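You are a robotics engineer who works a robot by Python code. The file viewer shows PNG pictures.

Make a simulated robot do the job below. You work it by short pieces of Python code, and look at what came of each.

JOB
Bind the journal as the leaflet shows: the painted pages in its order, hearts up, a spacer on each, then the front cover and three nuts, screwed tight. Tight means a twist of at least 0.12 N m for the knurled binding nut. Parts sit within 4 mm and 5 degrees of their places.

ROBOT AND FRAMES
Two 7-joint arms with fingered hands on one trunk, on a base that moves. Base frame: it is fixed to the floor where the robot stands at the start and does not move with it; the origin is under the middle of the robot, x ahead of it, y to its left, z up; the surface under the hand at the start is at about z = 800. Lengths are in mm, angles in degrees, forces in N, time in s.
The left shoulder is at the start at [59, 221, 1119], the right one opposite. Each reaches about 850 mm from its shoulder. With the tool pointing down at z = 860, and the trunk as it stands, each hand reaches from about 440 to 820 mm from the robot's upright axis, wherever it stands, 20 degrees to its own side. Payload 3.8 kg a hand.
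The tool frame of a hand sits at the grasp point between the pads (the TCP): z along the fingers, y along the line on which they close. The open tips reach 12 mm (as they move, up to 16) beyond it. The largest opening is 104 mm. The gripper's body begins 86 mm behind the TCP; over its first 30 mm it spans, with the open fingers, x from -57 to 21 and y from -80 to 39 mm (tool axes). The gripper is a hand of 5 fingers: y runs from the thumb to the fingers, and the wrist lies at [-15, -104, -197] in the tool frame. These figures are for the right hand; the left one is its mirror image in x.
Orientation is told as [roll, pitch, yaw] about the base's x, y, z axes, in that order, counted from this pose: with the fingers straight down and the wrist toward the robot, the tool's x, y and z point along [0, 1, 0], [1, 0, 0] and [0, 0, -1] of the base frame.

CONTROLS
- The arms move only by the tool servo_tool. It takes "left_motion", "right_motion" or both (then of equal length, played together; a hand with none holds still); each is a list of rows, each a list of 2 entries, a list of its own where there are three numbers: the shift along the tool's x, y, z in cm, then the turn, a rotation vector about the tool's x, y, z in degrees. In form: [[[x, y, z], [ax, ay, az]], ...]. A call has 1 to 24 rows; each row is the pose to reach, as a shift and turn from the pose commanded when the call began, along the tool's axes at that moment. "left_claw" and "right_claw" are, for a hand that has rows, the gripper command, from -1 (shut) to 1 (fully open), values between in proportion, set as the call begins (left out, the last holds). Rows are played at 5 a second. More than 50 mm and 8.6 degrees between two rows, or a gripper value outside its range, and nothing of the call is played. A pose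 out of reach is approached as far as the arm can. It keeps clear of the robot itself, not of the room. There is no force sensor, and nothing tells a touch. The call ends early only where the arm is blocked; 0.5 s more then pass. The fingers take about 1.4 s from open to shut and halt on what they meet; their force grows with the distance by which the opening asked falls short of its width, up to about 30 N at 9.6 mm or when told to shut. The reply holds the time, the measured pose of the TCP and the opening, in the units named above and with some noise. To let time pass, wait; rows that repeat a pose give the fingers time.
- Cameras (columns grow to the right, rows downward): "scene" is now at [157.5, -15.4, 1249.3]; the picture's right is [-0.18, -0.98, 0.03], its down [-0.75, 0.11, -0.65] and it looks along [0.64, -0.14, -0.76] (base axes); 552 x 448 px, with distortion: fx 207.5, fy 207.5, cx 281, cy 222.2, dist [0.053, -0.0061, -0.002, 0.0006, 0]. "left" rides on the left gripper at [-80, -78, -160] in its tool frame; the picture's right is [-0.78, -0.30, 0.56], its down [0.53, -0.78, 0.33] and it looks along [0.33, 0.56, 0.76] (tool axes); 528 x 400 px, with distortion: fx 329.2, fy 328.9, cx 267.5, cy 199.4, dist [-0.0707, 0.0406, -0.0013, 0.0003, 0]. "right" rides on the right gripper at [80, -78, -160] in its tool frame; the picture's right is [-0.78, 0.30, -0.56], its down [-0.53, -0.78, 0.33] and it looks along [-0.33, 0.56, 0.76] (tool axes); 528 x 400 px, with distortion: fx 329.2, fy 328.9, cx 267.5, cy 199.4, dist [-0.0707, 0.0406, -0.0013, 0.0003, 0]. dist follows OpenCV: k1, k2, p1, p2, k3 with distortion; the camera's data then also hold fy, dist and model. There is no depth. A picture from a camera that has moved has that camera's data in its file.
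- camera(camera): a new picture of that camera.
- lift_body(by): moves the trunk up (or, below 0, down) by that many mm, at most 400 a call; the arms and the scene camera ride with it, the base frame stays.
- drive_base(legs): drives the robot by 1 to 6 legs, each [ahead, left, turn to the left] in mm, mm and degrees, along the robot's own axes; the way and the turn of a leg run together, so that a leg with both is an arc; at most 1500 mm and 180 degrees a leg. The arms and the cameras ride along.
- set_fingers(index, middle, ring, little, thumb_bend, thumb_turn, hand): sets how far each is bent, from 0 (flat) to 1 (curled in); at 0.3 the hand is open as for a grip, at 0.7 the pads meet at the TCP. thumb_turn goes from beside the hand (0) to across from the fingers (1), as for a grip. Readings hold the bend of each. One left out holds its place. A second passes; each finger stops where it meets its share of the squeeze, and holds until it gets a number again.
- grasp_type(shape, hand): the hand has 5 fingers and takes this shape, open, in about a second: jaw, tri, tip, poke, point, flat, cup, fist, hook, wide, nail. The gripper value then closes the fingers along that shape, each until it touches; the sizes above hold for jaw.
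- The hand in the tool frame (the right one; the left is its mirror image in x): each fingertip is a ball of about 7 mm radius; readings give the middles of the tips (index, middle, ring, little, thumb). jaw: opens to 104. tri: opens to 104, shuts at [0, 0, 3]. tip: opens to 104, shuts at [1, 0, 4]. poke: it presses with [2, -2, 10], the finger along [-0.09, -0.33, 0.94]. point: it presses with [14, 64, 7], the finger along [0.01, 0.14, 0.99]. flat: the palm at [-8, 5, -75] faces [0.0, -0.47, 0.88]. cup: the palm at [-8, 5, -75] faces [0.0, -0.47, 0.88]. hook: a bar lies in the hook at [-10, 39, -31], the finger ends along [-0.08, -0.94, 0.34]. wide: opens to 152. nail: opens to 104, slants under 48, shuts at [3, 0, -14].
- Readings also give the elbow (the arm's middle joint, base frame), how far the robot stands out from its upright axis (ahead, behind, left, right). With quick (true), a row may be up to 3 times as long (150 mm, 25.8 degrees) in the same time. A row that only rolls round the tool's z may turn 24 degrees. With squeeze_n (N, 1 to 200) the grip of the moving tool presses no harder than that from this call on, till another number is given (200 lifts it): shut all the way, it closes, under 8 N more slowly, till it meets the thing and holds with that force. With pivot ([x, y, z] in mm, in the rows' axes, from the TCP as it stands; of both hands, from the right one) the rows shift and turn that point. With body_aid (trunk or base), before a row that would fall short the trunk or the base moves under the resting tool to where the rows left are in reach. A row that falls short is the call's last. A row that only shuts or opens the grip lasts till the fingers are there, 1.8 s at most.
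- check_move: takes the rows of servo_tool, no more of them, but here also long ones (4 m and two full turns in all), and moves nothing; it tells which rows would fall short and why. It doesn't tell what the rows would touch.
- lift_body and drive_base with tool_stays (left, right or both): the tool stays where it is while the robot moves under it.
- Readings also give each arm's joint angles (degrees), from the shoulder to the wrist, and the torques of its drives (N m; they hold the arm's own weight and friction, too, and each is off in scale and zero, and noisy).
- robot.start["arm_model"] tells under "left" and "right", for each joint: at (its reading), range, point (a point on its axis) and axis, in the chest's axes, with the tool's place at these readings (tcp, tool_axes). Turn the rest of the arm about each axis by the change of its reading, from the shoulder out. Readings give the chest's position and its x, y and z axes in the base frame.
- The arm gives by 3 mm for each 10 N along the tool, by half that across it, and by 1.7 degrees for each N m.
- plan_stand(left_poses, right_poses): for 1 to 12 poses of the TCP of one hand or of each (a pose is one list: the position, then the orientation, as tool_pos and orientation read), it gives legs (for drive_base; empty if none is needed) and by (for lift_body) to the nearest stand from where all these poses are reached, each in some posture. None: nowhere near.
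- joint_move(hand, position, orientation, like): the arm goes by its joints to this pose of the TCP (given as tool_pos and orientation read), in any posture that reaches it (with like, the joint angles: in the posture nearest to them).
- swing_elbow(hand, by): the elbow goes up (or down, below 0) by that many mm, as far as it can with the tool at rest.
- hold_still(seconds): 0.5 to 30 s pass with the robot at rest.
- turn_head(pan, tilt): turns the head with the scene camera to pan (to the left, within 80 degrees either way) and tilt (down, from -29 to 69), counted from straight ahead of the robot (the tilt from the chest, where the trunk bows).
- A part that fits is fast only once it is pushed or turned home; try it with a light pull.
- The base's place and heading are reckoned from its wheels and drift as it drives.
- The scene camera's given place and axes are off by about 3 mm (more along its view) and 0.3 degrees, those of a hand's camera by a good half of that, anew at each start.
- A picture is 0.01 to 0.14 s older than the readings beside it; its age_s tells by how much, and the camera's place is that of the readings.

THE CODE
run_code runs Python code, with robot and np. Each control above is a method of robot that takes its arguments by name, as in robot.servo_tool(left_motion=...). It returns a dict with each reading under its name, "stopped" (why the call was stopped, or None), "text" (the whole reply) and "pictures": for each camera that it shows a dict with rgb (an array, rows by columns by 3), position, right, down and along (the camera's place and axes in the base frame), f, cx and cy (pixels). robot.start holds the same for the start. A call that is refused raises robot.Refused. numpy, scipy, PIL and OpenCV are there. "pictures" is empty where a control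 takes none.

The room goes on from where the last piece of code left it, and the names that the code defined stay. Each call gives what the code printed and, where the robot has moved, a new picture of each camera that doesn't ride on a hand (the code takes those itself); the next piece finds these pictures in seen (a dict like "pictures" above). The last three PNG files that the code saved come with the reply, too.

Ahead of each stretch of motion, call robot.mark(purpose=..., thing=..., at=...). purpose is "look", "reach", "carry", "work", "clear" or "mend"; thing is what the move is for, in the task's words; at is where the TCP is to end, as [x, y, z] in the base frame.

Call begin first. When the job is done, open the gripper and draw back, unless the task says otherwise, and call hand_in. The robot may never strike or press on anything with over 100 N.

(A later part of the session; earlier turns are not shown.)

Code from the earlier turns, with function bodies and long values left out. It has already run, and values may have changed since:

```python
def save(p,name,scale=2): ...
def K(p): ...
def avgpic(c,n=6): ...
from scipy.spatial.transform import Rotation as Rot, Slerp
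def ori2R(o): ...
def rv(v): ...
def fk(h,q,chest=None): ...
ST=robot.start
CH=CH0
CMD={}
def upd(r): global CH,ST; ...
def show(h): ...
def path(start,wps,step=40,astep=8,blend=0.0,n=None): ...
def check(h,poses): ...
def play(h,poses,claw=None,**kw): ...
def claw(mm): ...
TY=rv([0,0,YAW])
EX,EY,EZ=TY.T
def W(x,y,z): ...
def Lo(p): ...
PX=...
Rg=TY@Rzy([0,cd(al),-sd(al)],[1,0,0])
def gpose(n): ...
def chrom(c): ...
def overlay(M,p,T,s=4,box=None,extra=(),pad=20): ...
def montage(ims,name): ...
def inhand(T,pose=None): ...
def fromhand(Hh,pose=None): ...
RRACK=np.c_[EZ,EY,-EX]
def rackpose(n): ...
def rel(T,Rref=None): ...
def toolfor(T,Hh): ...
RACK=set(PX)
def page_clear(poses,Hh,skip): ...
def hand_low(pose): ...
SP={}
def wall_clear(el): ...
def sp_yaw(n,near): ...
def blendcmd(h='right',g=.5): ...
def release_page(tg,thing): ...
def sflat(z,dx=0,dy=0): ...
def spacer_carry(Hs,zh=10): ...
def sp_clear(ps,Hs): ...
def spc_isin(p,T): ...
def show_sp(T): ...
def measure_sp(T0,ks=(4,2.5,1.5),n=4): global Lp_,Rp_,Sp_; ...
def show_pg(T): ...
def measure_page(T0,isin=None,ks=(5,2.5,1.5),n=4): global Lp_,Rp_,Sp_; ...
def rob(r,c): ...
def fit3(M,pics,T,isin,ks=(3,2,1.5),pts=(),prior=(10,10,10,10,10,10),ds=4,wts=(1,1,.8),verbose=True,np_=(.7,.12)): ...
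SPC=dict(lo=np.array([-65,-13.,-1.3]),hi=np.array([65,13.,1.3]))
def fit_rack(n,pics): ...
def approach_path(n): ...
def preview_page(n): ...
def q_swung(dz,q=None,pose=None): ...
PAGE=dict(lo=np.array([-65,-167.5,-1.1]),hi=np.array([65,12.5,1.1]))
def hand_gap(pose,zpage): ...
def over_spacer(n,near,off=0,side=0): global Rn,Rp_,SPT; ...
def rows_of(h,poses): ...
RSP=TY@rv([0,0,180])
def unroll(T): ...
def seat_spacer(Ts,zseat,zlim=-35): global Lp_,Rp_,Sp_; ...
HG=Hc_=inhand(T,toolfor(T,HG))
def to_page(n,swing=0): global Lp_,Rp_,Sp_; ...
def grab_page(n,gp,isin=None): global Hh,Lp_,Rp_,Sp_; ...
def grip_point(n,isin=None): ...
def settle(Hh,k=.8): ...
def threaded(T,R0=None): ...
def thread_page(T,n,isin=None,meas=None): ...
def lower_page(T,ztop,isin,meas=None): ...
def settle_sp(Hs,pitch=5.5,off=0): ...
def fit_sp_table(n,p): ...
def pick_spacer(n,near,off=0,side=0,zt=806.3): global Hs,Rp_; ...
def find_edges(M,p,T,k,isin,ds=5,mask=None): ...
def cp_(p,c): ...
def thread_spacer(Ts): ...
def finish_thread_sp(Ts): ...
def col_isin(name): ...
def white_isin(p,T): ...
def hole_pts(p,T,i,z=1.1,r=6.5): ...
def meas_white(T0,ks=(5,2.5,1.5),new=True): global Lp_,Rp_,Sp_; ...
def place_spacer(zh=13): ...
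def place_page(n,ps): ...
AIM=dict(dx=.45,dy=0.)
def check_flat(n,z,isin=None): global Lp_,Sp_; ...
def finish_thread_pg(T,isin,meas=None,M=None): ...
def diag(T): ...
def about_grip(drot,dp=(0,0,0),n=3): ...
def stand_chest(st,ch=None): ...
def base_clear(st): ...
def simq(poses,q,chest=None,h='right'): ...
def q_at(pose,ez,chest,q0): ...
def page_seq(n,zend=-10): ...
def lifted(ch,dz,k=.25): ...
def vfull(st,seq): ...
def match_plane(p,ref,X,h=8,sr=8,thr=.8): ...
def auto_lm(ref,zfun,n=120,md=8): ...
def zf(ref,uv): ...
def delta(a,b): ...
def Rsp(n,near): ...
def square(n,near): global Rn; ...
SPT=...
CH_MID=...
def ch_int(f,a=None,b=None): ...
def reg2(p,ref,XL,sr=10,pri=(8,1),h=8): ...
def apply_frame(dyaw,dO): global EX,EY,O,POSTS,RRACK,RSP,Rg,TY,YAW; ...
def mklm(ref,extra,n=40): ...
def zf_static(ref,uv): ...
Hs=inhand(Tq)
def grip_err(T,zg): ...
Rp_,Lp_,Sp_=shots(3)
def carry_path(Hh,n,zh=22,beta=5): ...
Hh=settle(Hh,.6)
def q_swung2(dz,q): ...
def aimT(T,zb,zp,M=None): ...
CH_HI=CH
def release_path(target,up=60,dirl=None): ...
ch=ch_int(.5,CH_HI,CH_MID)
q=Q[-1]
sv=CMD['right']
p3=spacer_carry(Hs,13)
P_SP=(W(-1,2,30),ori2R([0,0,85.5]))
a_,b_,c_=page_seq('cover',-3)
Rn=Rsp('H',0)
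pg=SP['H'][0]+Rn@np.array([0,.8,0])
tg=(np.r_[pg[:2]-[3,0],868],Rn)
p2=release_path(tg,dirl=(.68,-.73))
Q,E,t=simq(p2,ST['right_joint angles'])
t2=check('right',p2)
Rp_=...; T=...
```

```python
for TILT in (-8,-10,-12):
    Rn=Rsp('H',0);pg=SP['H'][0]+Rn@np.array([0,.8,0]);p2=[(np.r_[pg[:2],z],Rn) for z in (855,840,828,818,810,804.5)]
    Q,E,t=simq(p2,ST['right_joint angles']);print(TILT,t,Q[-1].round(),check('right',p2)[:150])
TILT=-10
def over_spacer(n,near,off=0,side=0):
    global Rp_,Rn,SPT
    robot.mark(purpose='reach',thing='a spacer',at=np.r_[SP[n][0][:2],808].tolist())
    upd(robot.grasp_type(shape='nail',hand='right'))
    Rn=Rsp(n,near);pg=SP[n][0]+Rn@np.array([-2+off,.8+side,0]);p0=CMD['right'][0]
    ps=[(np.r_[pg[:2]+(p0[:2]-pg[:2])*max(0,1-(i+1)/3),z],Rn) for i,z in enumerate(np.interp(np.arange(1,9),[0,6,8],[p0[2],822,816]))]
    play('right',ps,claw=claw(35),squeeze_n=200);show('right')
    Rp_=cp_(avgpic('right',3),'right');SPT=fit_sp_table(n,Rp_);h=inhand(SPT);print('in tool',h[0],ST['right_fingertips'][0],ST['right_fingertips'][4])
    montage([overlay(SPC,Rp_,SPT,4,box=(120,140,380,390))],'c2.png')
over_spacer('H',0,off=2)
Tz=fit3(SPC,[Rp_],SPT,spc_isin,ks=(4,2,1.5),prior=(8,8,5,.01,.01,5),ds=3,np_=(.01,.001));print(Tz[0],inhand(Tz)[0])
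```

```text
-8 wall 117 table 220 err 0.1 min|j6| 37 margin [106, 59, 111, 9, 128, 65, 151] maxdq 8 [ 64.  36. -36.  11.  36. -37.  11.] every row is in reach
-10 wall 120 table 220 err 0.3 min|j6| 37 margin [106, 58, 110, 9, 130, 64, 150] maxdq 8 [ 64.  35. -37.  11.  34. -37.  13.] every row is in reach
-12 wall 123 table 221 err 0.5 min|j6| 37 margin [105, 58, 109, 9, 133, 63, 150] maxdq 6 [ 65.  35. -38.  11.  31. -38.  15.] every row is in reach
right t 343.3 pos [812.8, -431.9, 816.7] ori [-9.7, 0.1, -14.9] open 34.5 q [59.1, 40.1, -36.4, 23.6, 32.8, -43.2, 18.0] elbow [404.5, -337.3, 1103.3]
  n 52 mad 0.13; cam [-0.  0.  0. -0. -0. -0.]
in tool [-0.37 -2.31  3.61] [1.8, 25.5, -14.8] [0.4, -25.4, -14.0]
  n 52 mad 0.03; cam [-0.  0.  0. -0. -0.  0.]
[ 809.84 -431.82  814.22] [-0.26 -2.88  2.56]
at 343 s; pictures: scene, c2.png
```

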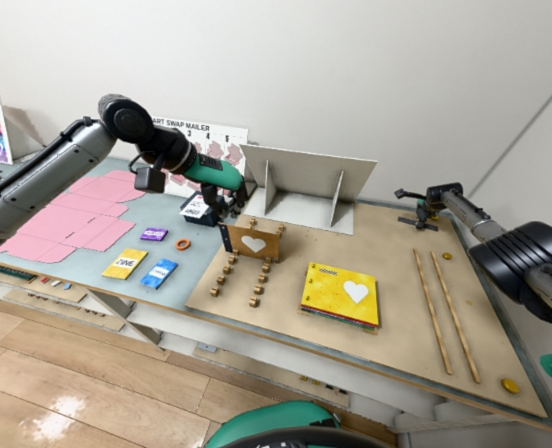

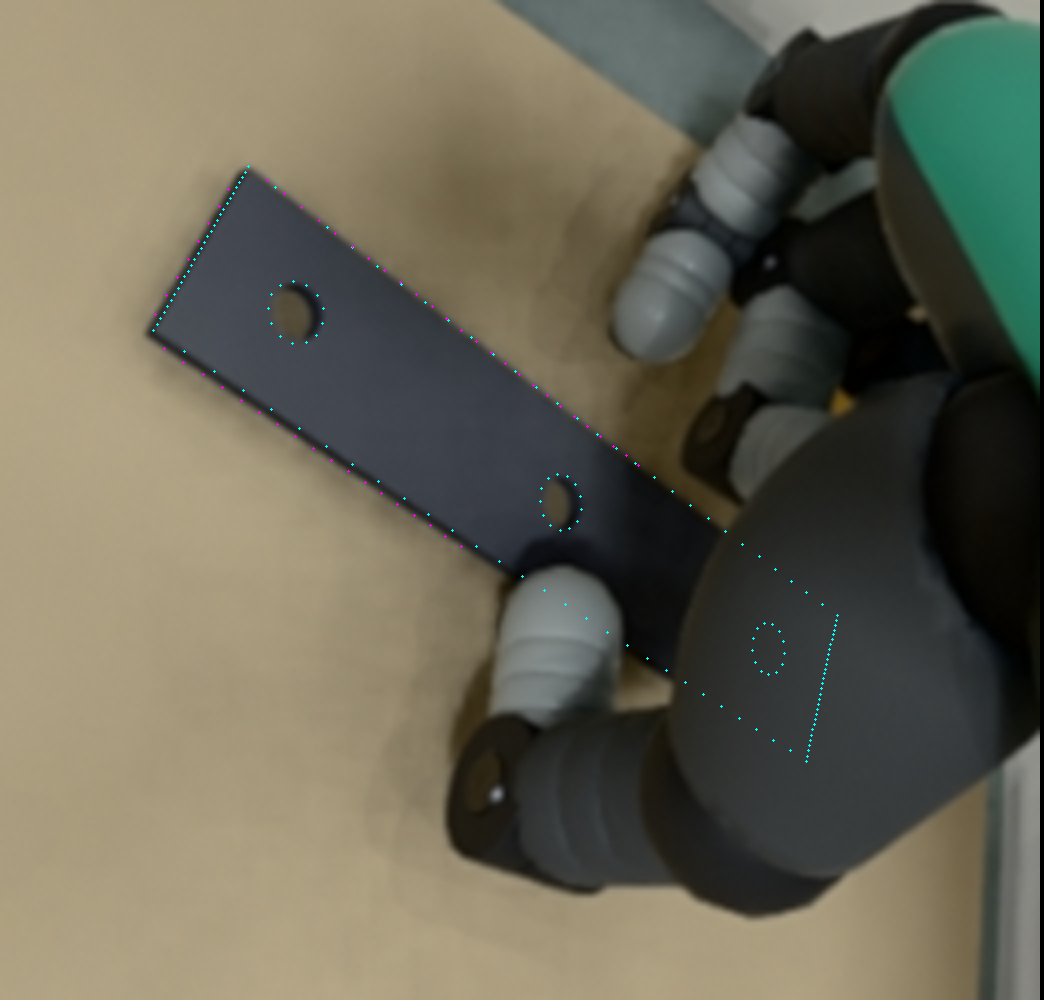

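```python
ok=pick_spacer('H',0,off=2,zt=805.8);print(ok)
def carry_far(end,mid,fy=.25,dz=14):
    p0,R_=CMD['right'];sl=Slerp([0,1],Rot.from_matrix([R_,end[1]]));z=end[0][2]+dz
    m1=np.r_[mid,z-10];m2=p0*.0+end[0]*.8+m1*.2;m2[2]=z
    return path(CMD['right'],[(m1,sl(fy).as_matrix()),(m2,sl(.85).as_matrix()),end],step=42,astep=7.9,blend=1.2)
if ok:
    end=toolfor(sflat(13),Hs)
    for mid in [(740,-300),(720,-270),(700,-240)]:
        for fy in (.15,.3):
            ps=carry_far(end,mid,fy);Q,E,t=simq(ps,ST['right_joint angles']);print(mid,fy,len(ps),round(sp_clear(ps,Hs)),t,E[-1].round())
```

```text
zc 805.4499999999999
[ 812.1 -431.1  808.3] [9.72, 5.97, 2.8, 3.32, 0.08, 0.2, 0.22]
open 27.1 [ 810.5 -430.2  808.6] [2.1, 19.5, -14.7] [1.3, -20.2, -14.9]
right t 346.6 pos [809.1, -428.8, 831.2] ori [-9.9, -0.1, -15.0] open 19.9 q [55.5, 43.8, -35.5, 32.8, 32.7, -47.5, 21.0] elbow [392.0, -354.4, 1099.4]
  n 48 mad 0.1; cam [-0. -0. -0.  0.  0. -0.]
held [-3.52 -0.19 -5.41] [ 0.47 -6.52 -1.21]
True
(740, -300) 0.15 15 13 wall -2 table 203 err 0.0 min|j6| 46 margin [90, 73, 103, 20, 97, 54, 140] maxdq 12 [ 309. -457. 1094.]
(740, -300) 0.3 13 13 wall -2 table 205 err 0.0 min|j6| 46 margin [89, 74, 105, 20, 97, 61, 149] maxdq 12 [ 306. -456. 1090.]
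(720, -270) 0.15 16 13 wall 0 table 201 err 0.0 min|j6| 47 margin [91, 73, 102, 20, 97, 51, 134] maxdq 12 [ 310. -457. 1097.]
(720, -270) 0.3 14 13 wall 0 table 203 err 0.0 min|j6| 47 margin [90, 74, 104, 20, 97, 59, 147] maxdq 12 [ 308. -456. 1093.]
(700, -240) 0.15 17 13 wall 4 table 199 err 0.0 min|j6| 48 margin [92, 73, 101, 20, 97, 47, 130] maxdq 12 [ 311. -457. 1099.]
(700, -240) 0.3 15 13 wall 4 table 202 err 0.0 min|j6| 48 margin [91, 73, 102, 20, 97, 56, 143] maxdq 12 [ 309. -457. 1095.]
at 347 s; pictures: scene, c2.png
```

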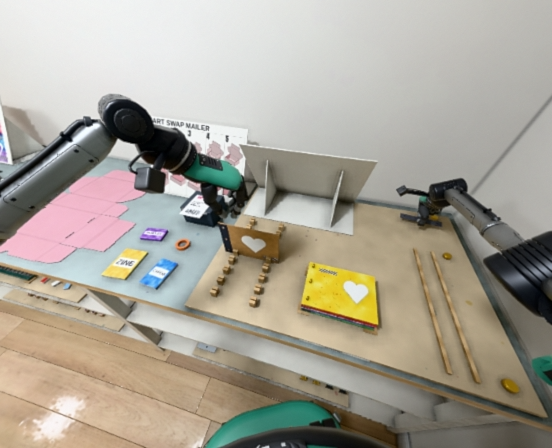

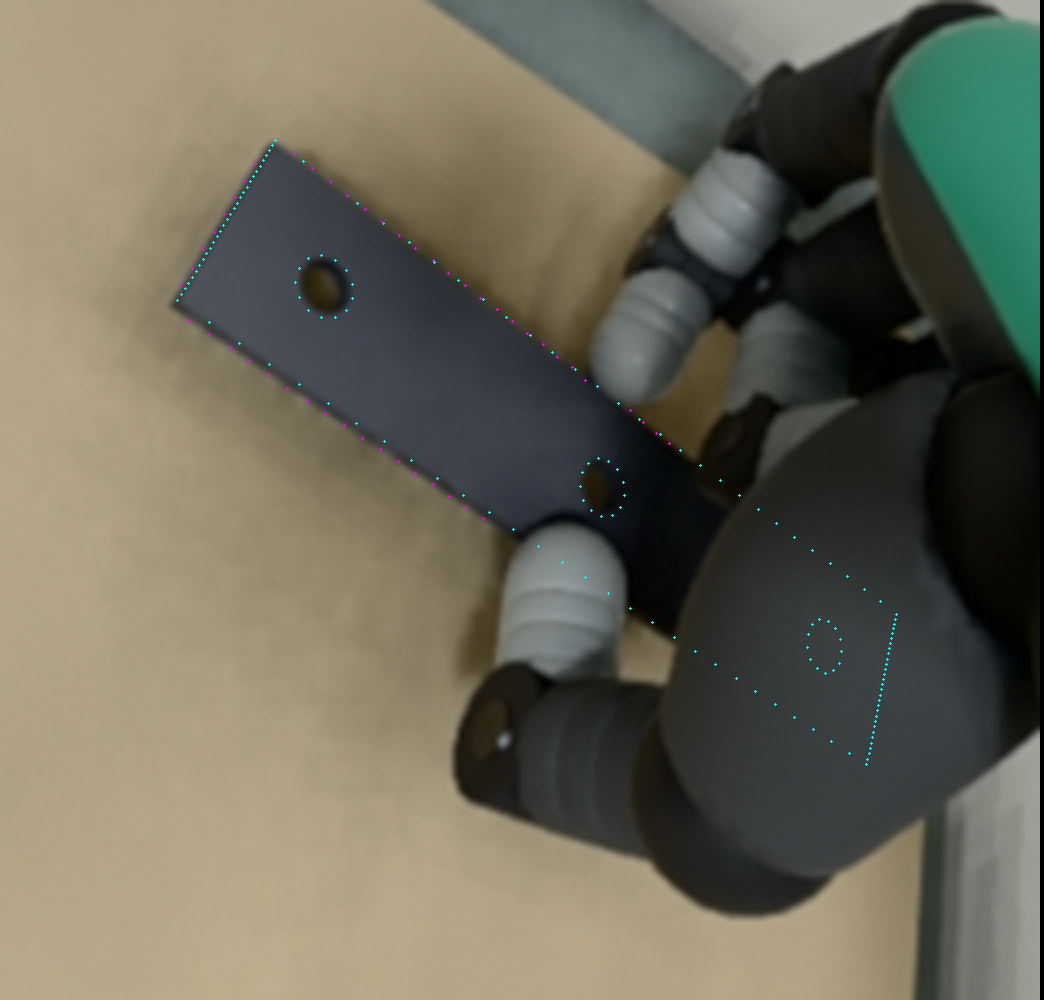

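```python
end=toolfor(sflat(18),Hs);ps=carry_far(end,(735,-295),.3,10);best=None
for dz in (-8,-12,-16,-20,-24,-28,-32):
    q1=q_swung(dz);Q,E,t=simq(ps,q1);print(dz,fk('right',q1)[2][3].round(),t,E[-1].round())
for k in (3,4):
    Q,E,t=simq(ps[:k],ST['right_joint angles']);print('split',k,t,E[-1].round())
    for dz in (-20,-30,-40,-50,-60):
        q1=q_swung(dz,Q[-1]);Q2_,E2,t=simq(ps[k:],q1);print('  ',dz,t,E2[-1].round())
```

```text
-8 [ 392. -349. 1091.] wall 5 table 177 err 0.0 min|j6| 53 margin [78, 70, 116, 19, 99, 56, 146] maxdq 12 [ 289. -448. 1061.]
-12 [ 392. -344. 1087.] wall 16 table 158 err 0.0 min|j6| 55 margin [73, 67, 122, 19, 101, 52, 144] maxdq 12 [ 277. -439. 1040.]
-16 [ 392. -339. 1083.] wall 35 table 137 err 0.0 min|j6| 57 margin [71, 64, 128, 19, 104, 47, 141] maxdq 12 [ 262. -424. 1016.]
-20 [ 393. -332. 1079.] wall 64 table 116 err 0.0 min|j6| 58 margin [69, 59, 134, 19, 107, 40, 136] maxdq 12 [ 241. -400.  988.]
-24 [ 394. -321. 1075.] wall 112 table 93 err 0.0 min|j6| 59 margin [68, 50, 137, 19, 114, 31, 129] maxdq 12 [ 213. -356.  955.]
-28 [ 397. -305. 1072.] wall 189 table 76 err 0.0 min|j6| 59 margin [67, 30, 123, 19, 125, 19, 117] maxdq 12 [ 177. -272.  928.]
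-32 [ 396. -305. 1070.] wall 189 table 75 err 0.0 min|j6| 59 margin [67, 30, 123, 19, 125, 19, 117] maxdq 12 [ 177. -272.  928.]
split 3 wall 50 table 204 err 0.0 min|j6| 52 margin [103, 74, 113, 51, 120, 60, 150] maxdq 12 [ 337. -432. 1093.]
   -20 wall 2 table 185 err 0.0 min|j6| 51 margin [80, 79, 114, 19, 99, 57, 147] maxdq 7 [ 294. -450. 1069.]
   -30 wall 7 table 173 err 0.0 min|j6| 54 margin [77, 77, 118, 19, 100, 55, 146] maxdq 7 [ 287. -446. 1056.]
   -40 wall 15 table 161 err 0.0 min|j6| 58 margin [74, 74, 121, 19, 101, 53, 144] maxdq 7 [ 279. -440. 1043.]
   -50 wall 25 table 147 err 0.0 min|j6| 62 margin [72, 71, 125, 19, 102, 50, 142] maxdq 7 [ 270. -432. 1029.]
   -60 wall 38 table 134 err 0.0 min|j6| 65 margin [70, 67, 129, 19, 104, 46, 140] maxdq 7 [ 259. -422. 1013.]
split 4 wall 36 table 204 err 0.0 min|j6| 52 margin [100, 74, 113, 51, 116, 60, 150] maxdq 12 [ 327. -445. 1100.]
   -20 wall 1 table 188 err 0.0 min|j6| 50 margin [81, 79, 113, 19, 98, 59, 148] maxdq 6 [ 296. -451. 1072.]
   -30 wall 5 table 178 err 0.0 min|j6| 53 margin [78, 81, 116, 19, 99, 57, 146] maxdq 6 [ 290. -448. 1061.]
   -40 wall 10 table 167 err 0.0 min|j6| 56 margin [75, 78, 119, 19, 100, 54, 145] maxdq 6 [ 283. -443. 1050.]
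   -50 wall 18 table 157 err 0.0 min|j6| 59 margin [73, 75, 123, 19, 101, 52, 144] maxdq 6 [ 276. -438. 1039.]
   -60 wall 27 table 146 err 0.0 min|j6| 62 margin [72, 72, 126, 19, 103, 49, 142] maxdq 6 [ 268. -431. 1026.]
at 347 s; pictures: none, as the robot has not moved
```

```python
TILT=0
play('right',ps[:3]);show('right');q=np.array(ST['right_joint angles'])
for dz in range(-50,-120,-5):
    Q,E,t=simq(ps[3:],q_swung(dz,q));wc=min(wall_clear(x) for x in E)
    if wc>62: break
print(dz,t,E[-1].round());upd(robot.swing_elbow(hand='right',by=dz));show('right')
Q,E,t=simq(ps[3:],ST['right_joint angles']);wc=min(wall_clear(x) for x in E);print(t)
Rp_=cp_(avgpic('right',3),'right');Tq=fit3(SPC,[Rp_],fromhand(Hs),spc_isin,ks=(8,4,2.5,1.5),prior=(4,3,1.5,1,5,3),ds=3,np_=(.01,.001));Hs2=inhand(Tq);dv=np.degrees(Rot.from_matrix(Hs[1].T@Hs2[1]).as_rotvec());print(Hs2[0],dv)
if wc>=28 and ST['right_opening']>15 and np.abs(dv).max()<5:
    play('right',ps[3:]);show('right');blendcmd()
    Ts=measure_sp(fromhand(Hs2),ks=(8,4,2,1.5))
```

```text
right t 347.7 pos [749.3, -327.7, 866.3] ori [-9.5, 0.4, 8.4] open 19.8 q [36.9, 59.5, -34.2, 76.0, 44.0, -54.1, 19.9] elbow [338.4, -434.9, 1096.7]
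-80 wall 68 table 116 err 0.0 min|j6| 68 margin [69, 60, 134, 20, 108, 40, 136] maxdq 7 [ 238. -396.  986.]
right t 349.1 pos [750.7, -326.5, 864.9] ori [-8.8, 0.5, 8.4] open 19.7 q [27.4, 38.3, -0.1, 75.6, 26.0, -65.5, 0.9] elbow [325.9, -373.8, 1018.3]
wall 59 table 118 err 0.0 min|j6| 67 margin [69, 62, 133, 20, 107, 41, 137] maxdq 7
  n 49 mad 0.03; cam [-0.  0.  0. -0. -0.  0.]
[-1.97 -0.83 -6.34] [-0.45  0.03  1.73]
right t 351.6 pos [463.5, -54.3, 877.4] ori [-6.9, -0.4, 86.7] open 19.0 q [4.6, 39.6, -13.9, 124.5, 56.5, -73.9, -35.6] elbow [242.0, -404.2, 992.4]
  n 46 mad 0.15;  n 71 mad 0.24;  n 49 mad 0.31; cam [-0.5  1.1 -1.1 -0.1 -0.  -0. ]
spacer (array([-1.82, -1.56, 17.29]), array([5.27, 1.49, 0.54]))
at 352 s; pictures: scene, c1.png
```

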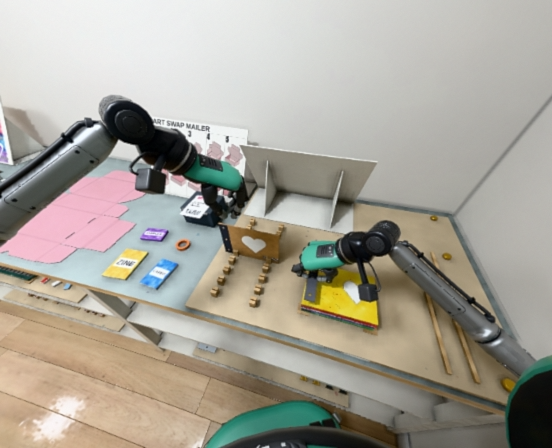

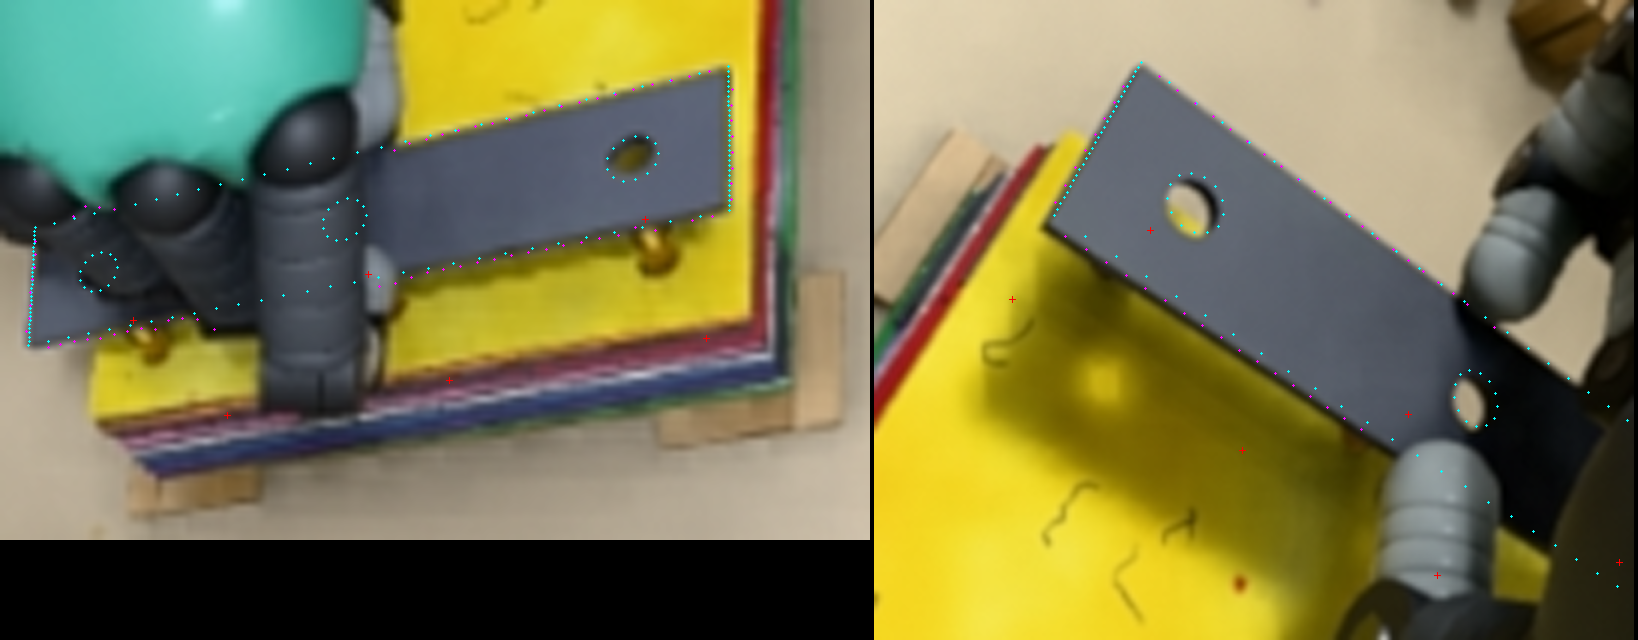

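```python
Ts,ok=thread_spacer(Ts);print(ok,ST['right_opening'])
```

```text
n 47 mad 0.1;  n 68 mad 0.16;  n 50 mad 0.35; cam [-0.9  1.2 -0.9 -0.1 -0.1 -0. ]
spacer (array([ 0.85, -1.58,  4.44]), array([ 5.7 , -0.07,  1.79]))
not threading
False 18.6
at 353 s; pictures: scene, c1.png
```

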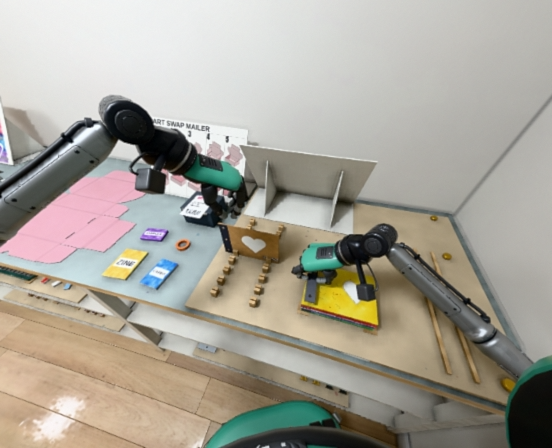

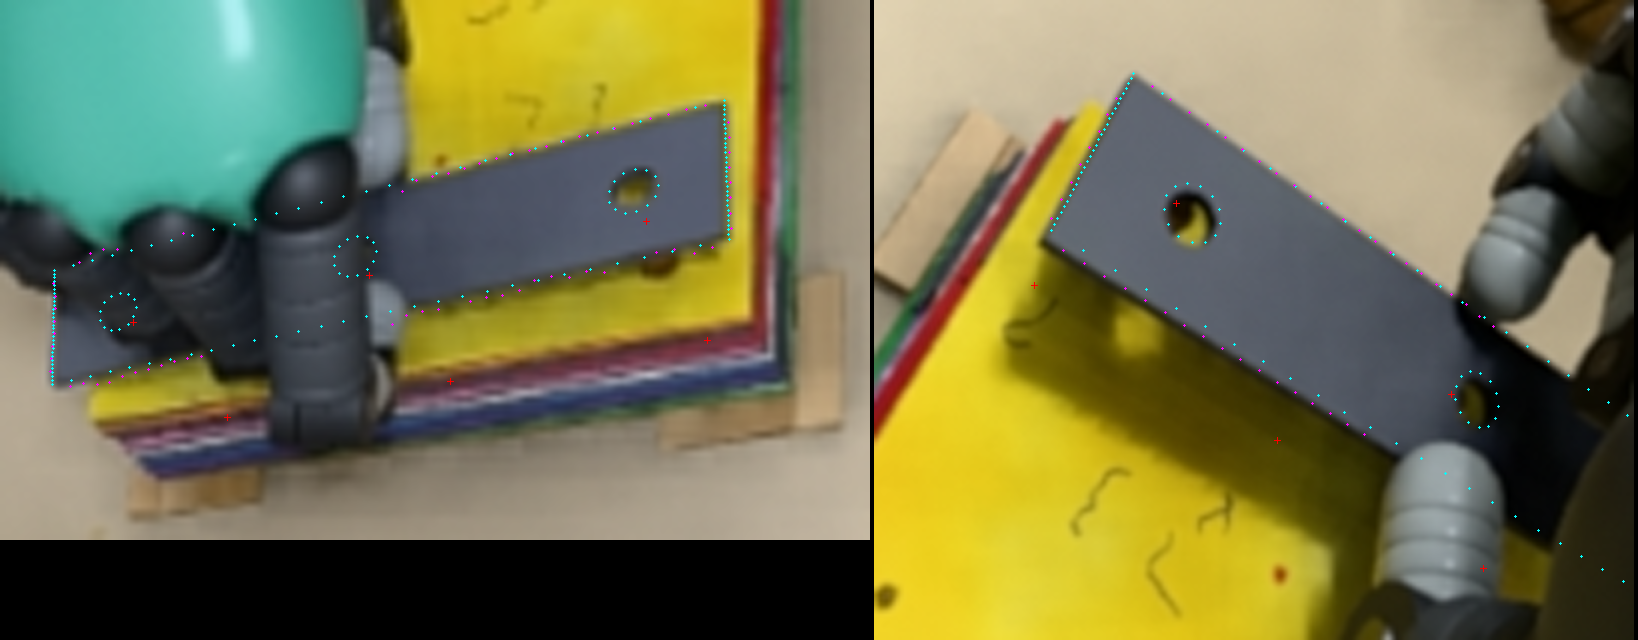

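```python
l,a_=rel(Ts,RSP);Hc=inhand(unroll(Ts),CMD['right'])
sf=lambda z,dyaw:(W(AIM['dx'],0,z),RSP@rv([0,0,dyaw]))
play('right',[toolfor(sf(z,-.5),Hc) for z in (4.2,2.8,.5,-3)])
Ts=measure_sp(fromhand(Hc,CMD['right']),ks=(7,4,2,1.5));print(threaded(Ts,RSP),ST['right_opening'])
```

```text
n 45 mad 0.13;  n 70 mad 0.17;  n 50 mad 0.26; cam [-0.8  1.  -1.  -0.1 -0.1  0. ]
spacer (array([ 1.02,  0.83, -2.1 ]), array([ 4.92, -0.26, -0.41]))
True 18.6
at 354 s; pictures: scene, c1.png
```

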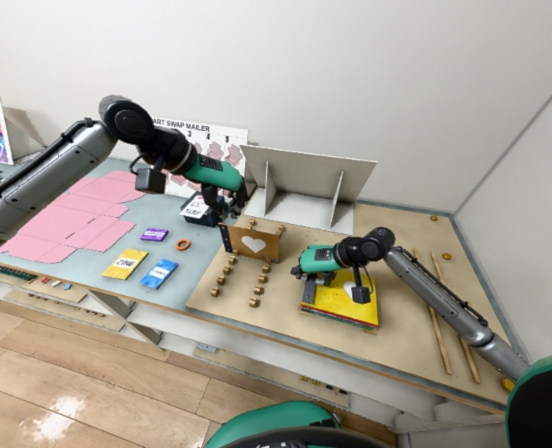

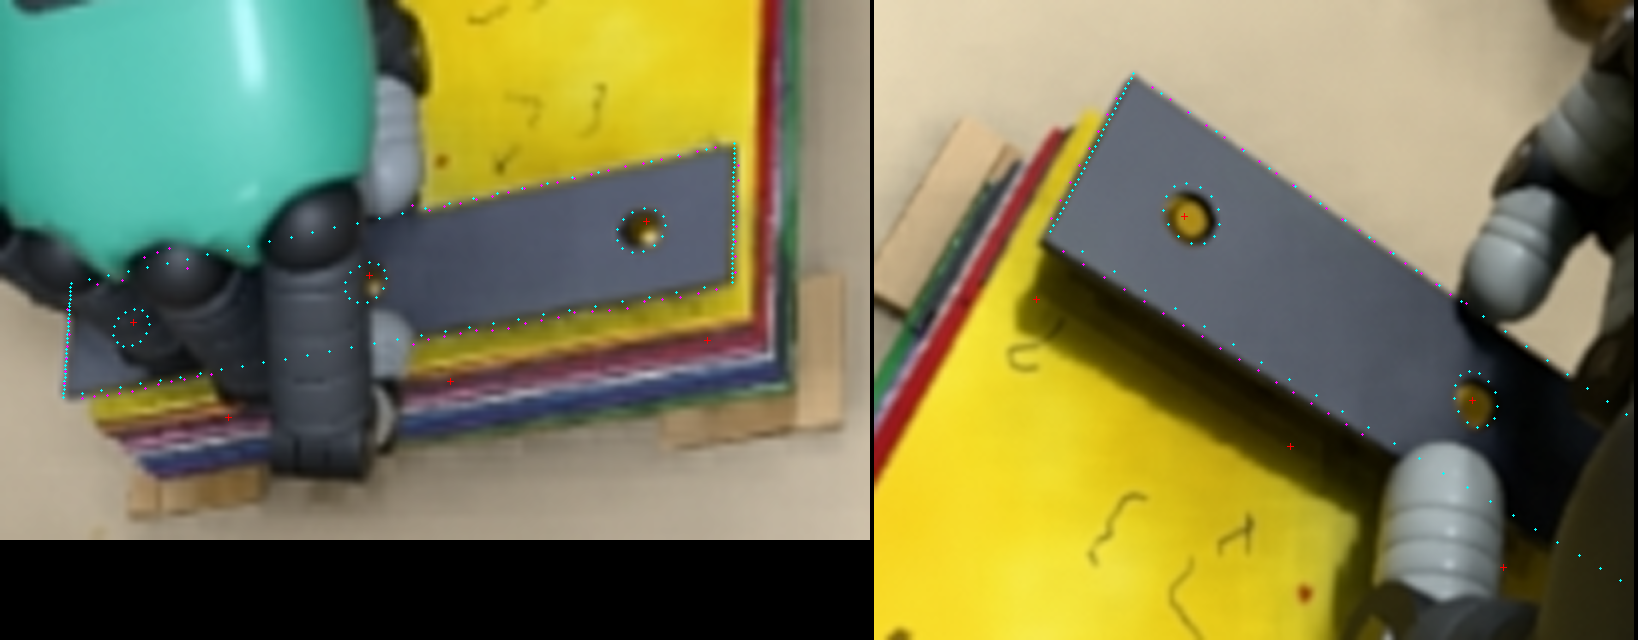

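```python
Ts=seat_spacer(Ts,-11.5)
montage([overlay(PAGE,Lp_,rackpose('cover'),5,box=(265,165,375,375)),overlay(PAGE,Sp_,rackpose('cover'),9,box=(205,212,295,272))],'c2.png')
```

```text
cmd/meas [ -1.47   3.11 -14.54] [ -2.26   1.95 -14.61]
right t 356.9 pos [465.7, -53.5, 895.2] ori [-5.1, -0.5, 83.8] open 36.4 q [6.5, 39.7, -13.1, 125.7, 57.2, -76.3, -30.7] elbow [249.8, -398.7, 993.1]
  n 63 mad 0.4;  n 78 mad 0.15;  n 69 mad 0.14; cam [-0.2  0.8 -1.5 -0.1 -0.   0. ]
seated (array([  0.22,   0.71, -12.39]), array([ 1.9 , -0.3 , -0.57]))
at 357 s; pictures: scene, c1.png, c2.png
```

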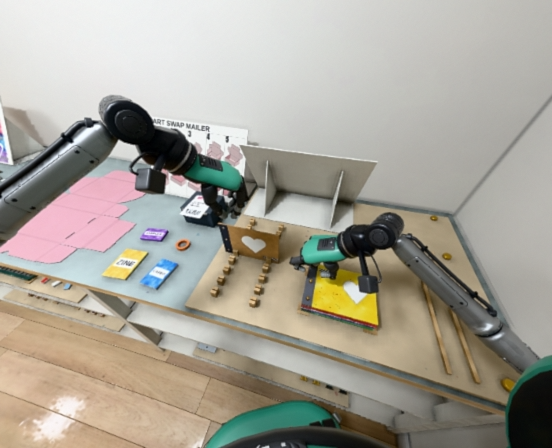

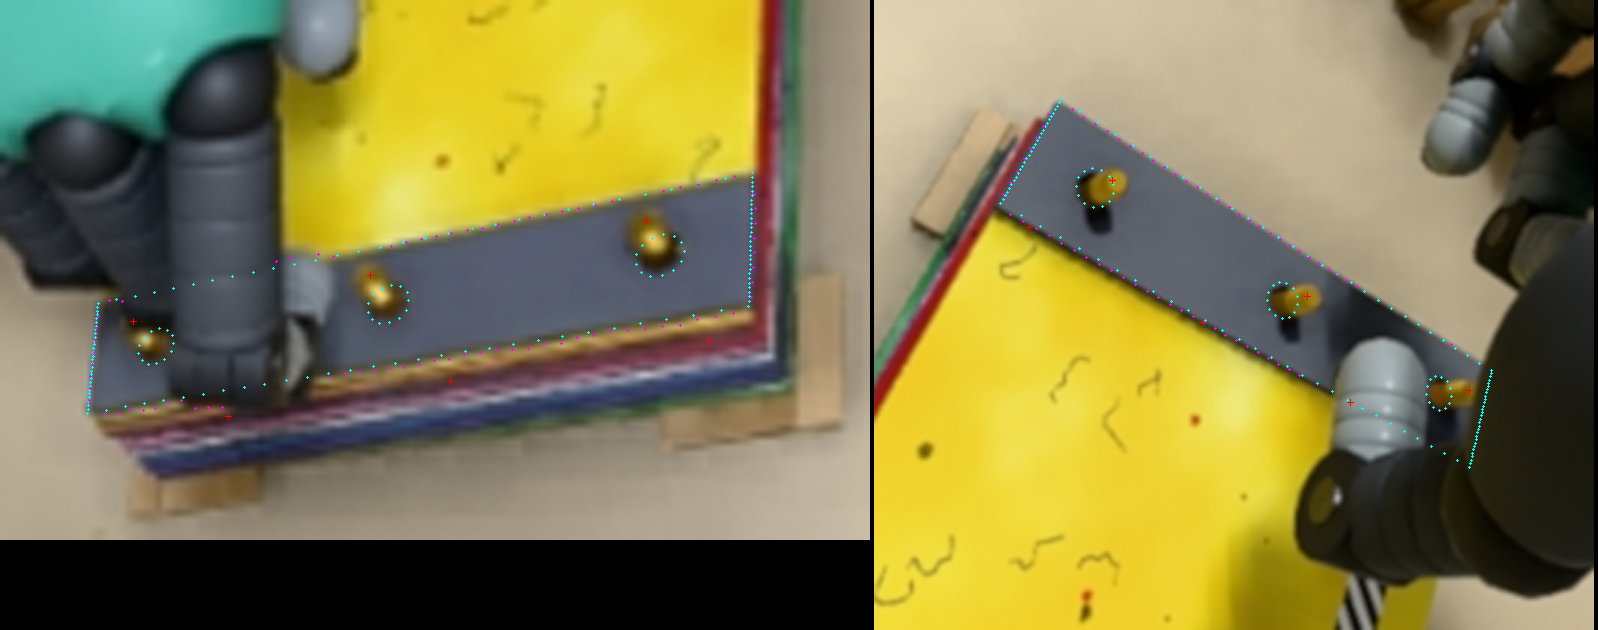

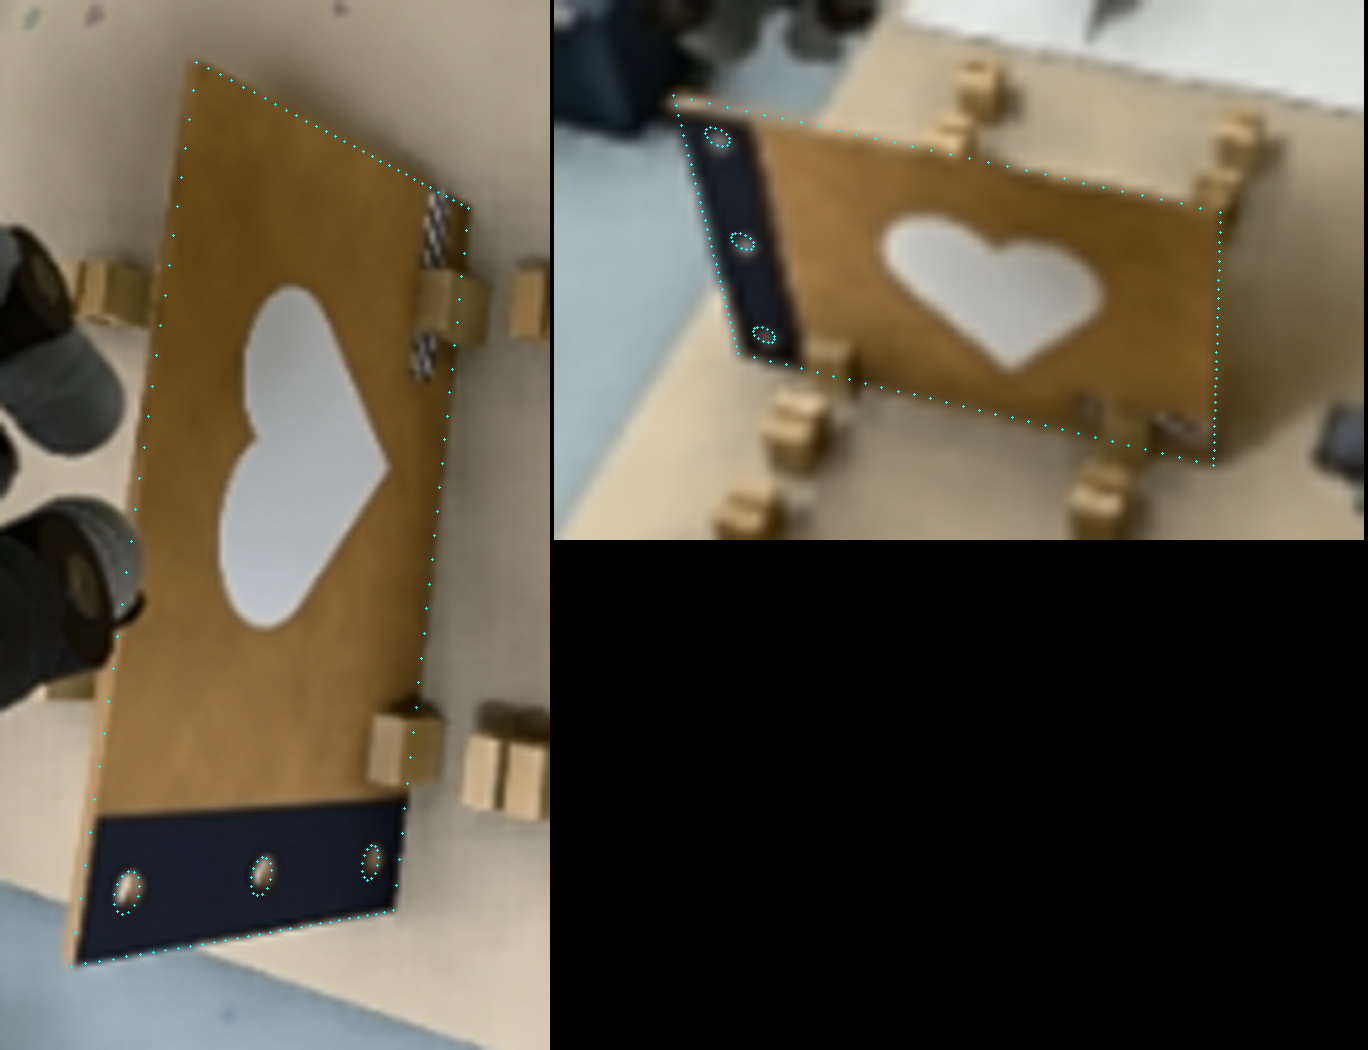

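```python
for p,pts_ in((Lp_,[(310,200),(310,310),(300,345),(284,340),(290,200),(350,200)]),(Sp_,[(235,235),(270,240),(224,232)])): print([(p['rgb'][v,u].tolist(),chrom(p['rgb'][v,u][None].astype(float))[0].round(2).tolist()) for u,v in pts_])
```

```text
[([96, 67, 21], [0.49, 0.34, 0.11]), ([150, 113, 66], [0.44, 0.33, 0.19]), ([25, 31, 43], [0.23, 0.28, 0.39]), ([25, 27, 37], [0.25, 0.27, 0.37]), ([125, 113, 92], [0.37, 0.33, 0.27]), ([92, 78, 53], [0.39, 0.33, 0.23])]
[([154, 115, 65], [0.45, 0.33, 0.19]), ([98, 67, 19], [0.5, 0.34, 0.1]), ([27, 32, 42], [0.24, 0.28, 0.37])]
at 357 s; pictures: none, as the robot has not moved
```

```python
PAGE0=PAGE;PAGE={'lo':np.array([-65,-167.5,-1.5]),'hi':np.array([65,12.5,1.5])}
_col_isin=col_isin
def cover_isin(p,T):
    def f(pr):
        c=chrom(pr);r,g,b=c.T;br=(r-b>.2)&(g>r*.66)&(g<r*.81)&(b>.07);nv=(b>r*1.15)&(pr.sum(1)<200);return br|nv
    return f
def col_isin(name): return cover_isin if name=='cover' else _col_isin(name)
Tc=fit3(PAGE,[Sp_,Lp_],rackpose('cover'),cover_isin,ks=(4,2.5,1.5),prior=(1,1,4,.3,4,.3),np_=(.01,.001));c=Lo(Tc[0]+Tc[1]@np.array([45,-153,0.]));print(c,rel(Tc,RRACK),PX['cover'])
montage([overlay(PAGE,Lp_,Tc,4,box=(265,165,375,375)),overlay(PAGE,Sp_,Tc,9,box=(205,212,295,272))],'c2.png')
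P_SP=CMD['right'];a_,b_,c_=page_seq('cover',-3);print(page_clear(b_[:-1],HG,'cover'))
for dz in (0,-15,-30): 
    Q,E,t=simq(a_+b_+c_,q_swung(dz));print(dz,t,Q[len(a_)-2].round(),E[len(a_)-2].round())
```

```text
n 108 mad 0.26;  n 131 mad 0.13; cam [-0. -0.  0.  0. -0.  0.]
[ 63.1  122.38  56.28] (array([ 62.56, 275.3 ,  11.04]), array([ 0.22, -0.05,  0.09])) 63.4
[17.1 99.  64.6]
0 wall 57 table 110 err 0.0 min|j6| 45 margin [53, 14, 115, 11, 83, 3, 78] maxdq 8 [ -7.  -8.  -0. 117.  31. -46.  34.] [ 112. -213.  931.]
-15 wall 62 table 100 err 0.0 min|j6| 47 margin [56, 9, 113, 11, 84, 2, 79] maxdq 7 [ -7. -13.   2. 117.  31. -48.  29.] [ 105. -191.  935.]
-30 wall 65 table 94 err 0.0 min|j6| 49 margin [58, 6, 110, 11, 85, 1, 79] maxdq 7 [ -6. -17.   4. 117.  31. -50.  25.] [ 101. -174.  939.]
at 357 s; pictures: c2.png
```

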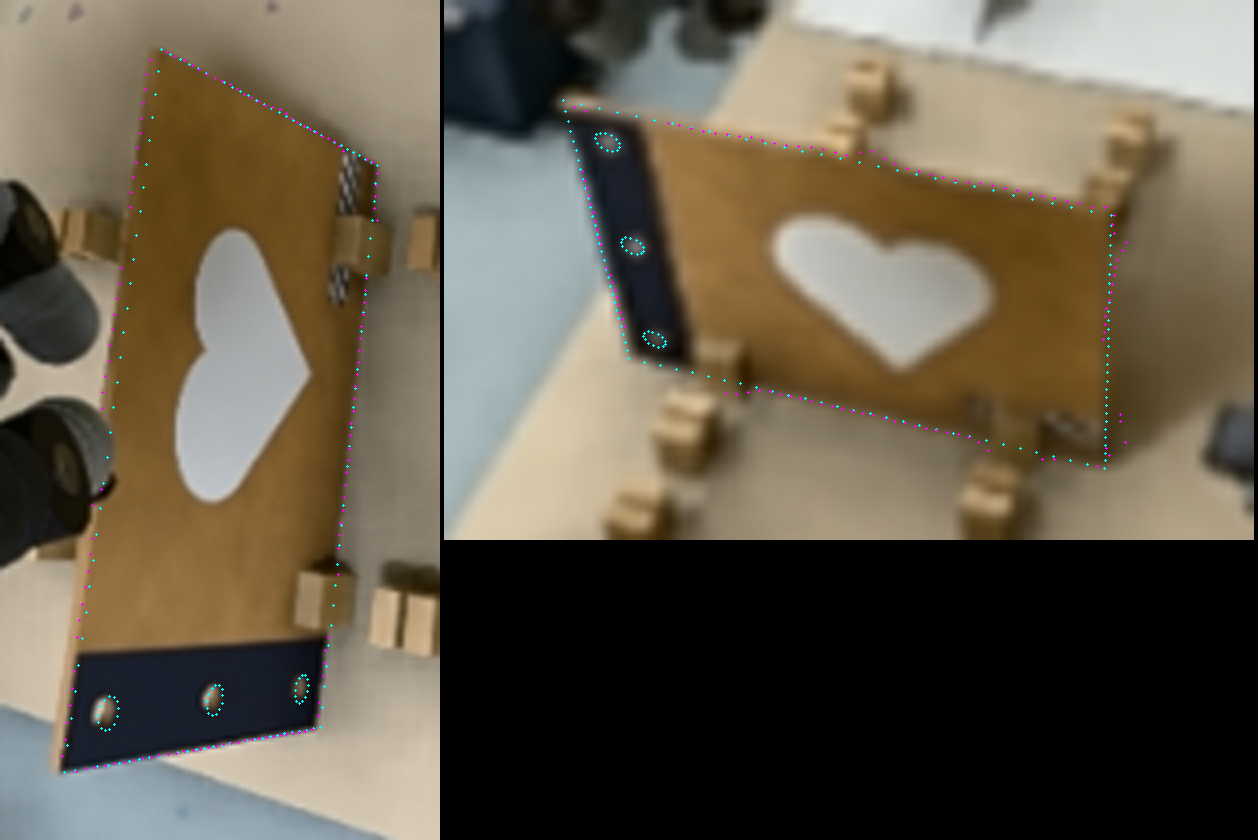

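```python
PX['cover']=63.6
c=to_page('cover',0)
Hr=inhand(fit3(PAGE,[Rp_],rackpose('cover'),cover_isin,ks=(7,3,1.5),prior=(2,2,3,.5,1,.5),np_=(.01,.001)));gp=Hr[0]+Hr[1]@np.array([45,-153,0.]);print(gp)
montage([overlay(PAGE,Rp_,fromhand(Hr),4,box=(60,180,370,360))],'c2.png')
print(Lo(CMD['right'][0]+Rg@(gp-np.array([0,-.6,3]))),Lo(gpose('cover')))
```

```text
sim: wall 79 err 0.0 min|j6| 50.0 margin [ 57.  18. 137.  19. 102.  40. 138.] end [ -9.  -5.   4. 123.  36. -50.  34.] [ 109. -236.  930.]
right t 361.4 pos [536.7, 16.0, 943.1] ori [65.2, 0.3, -4.8] open 15.4 q [-9.5, 6.3, -0.4, 123.4, 35.5, -44.6, 45.5] elbow [124.8, -289.2, 931.0]
  n 76 mad 0.07;  n 118 mad 0.11;  n 99 mad 0.34; cam [ 0.5 -0.2 -0.4 -0.1  0.   0. ]
cover grip point [ 62.72 122.56  56.95] [-0.08 -0.03  0.04]
  n 77 mad 0.07; cam [ 0. -0. -0.  0. -0.  0.]
[ 0.66 -0.57 51.77]
[ 64.09 122.6   57.44] [ 64.1 120.1  58.3]
at 361 s; pictures: scene, right.png, c2.png
```

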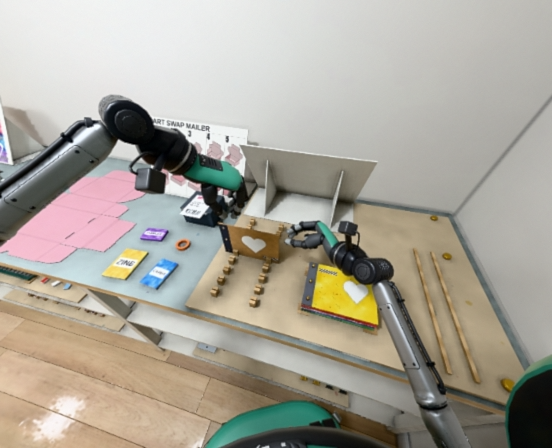

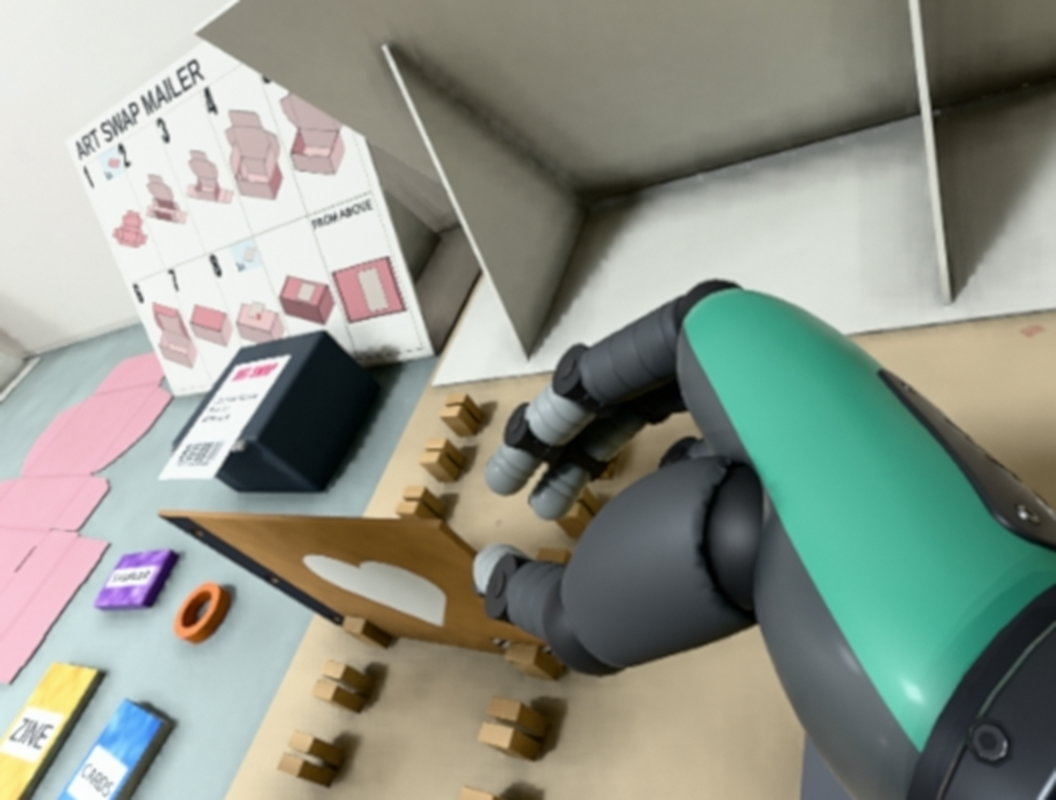

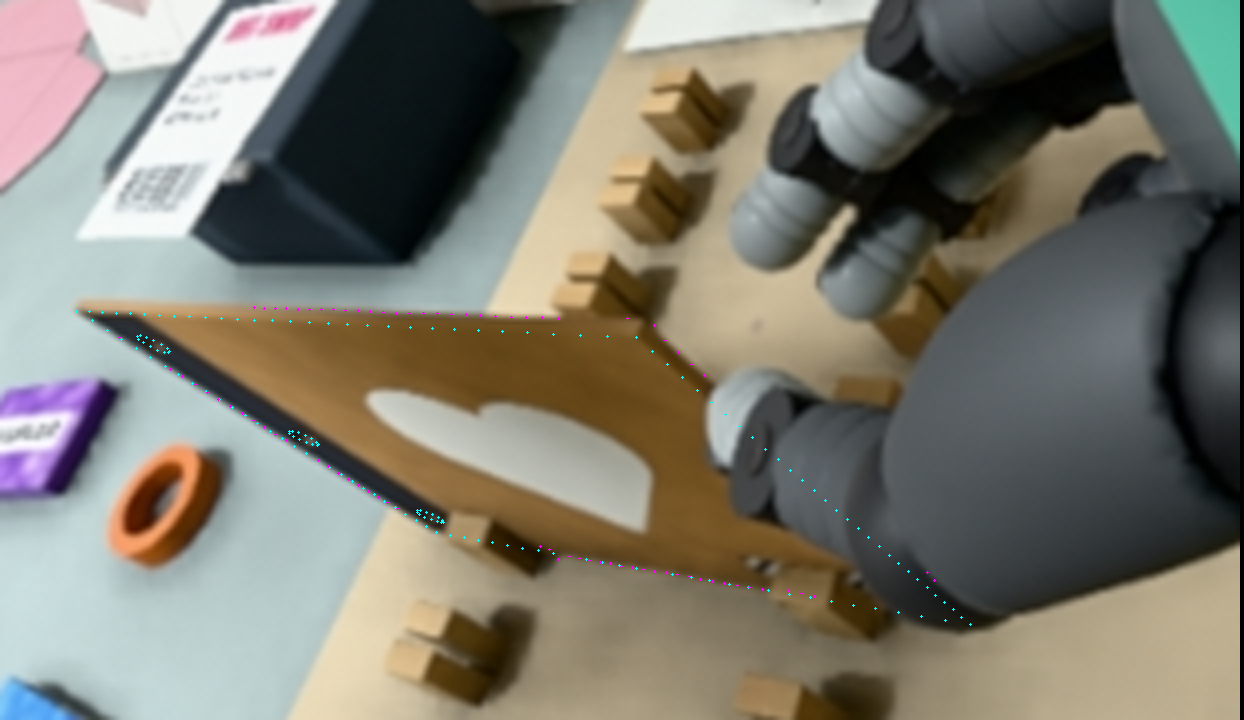

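```python
T=grab_page('cover',gp);diag(T)
Hh=settle(Hh,.5);ps=carry_path(Hh,'cover',zh=18);print(len(ps),page_clear(ps,Hh,'cover'),check('right',ps));Q,E,t=simq(ps,ST['right_joint angles']);print(t,Q[-1].round(),[round(wall_clear(x)) for x in E])
```

```text
g [ 64.09 122.6   57.44] [ 64.1 120.1  58.3]
[ 63.12 122.42  58.39]
[[8.4, 6.1, 4.2], [-7.5, 4.8, 3.7], [-24.9, -6.9, -59.4], [-36.4, -7.2, -65.9], [-0.2, -6.3, 2.0]]
right t 365.0 pos [542.0, 60.9, 958.4] ori [65.0, 0.2, -4.8] open 0.0 q [-2.4, 12.9, -11.0, 121.3, 23.5, -42.5, 63.4] elbow [166.9, -298.9, 934.1]
  n 93 mad 0.22; cam [ 0. -0. -0.  0. -0.  0.]
in hand vs HG [-11.19   0.81  13.68] [-0.76  2.93  3.95] (array([ 56.96, 281.61,  29.31]), array([2.8 , 1.33, 4.68]))
vs HG [-0.76  2.93  3.95]
tips in page frame [[57.5, -157.8, -3.8], [42.2, -163.7, -4.4], [49.4, -162.2, 6.8]] [0.7, 0.71, 1.0, 1.0, 0.69, 1.0]
holes [[57.0, 277.5, -20.5], [58.1, 281.7, 29.3], [59.1, 285.8, 79.1]]
16 [ 7.5 99.  77.4] every row is in reach
wall -19 table 125 err 0.0 min|j6| 37 margin [37, 42, 116, 11, 58, 29, 80] maxdq 11 [-11.  59.   9.  94. 106. -86.  92.] [131, 94, 56, 25, 12, 7, 1, -4, -9, -14, -17, -19, -20, -19, -17, -12]
at 365 s; pictures: scene, c2.png
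```

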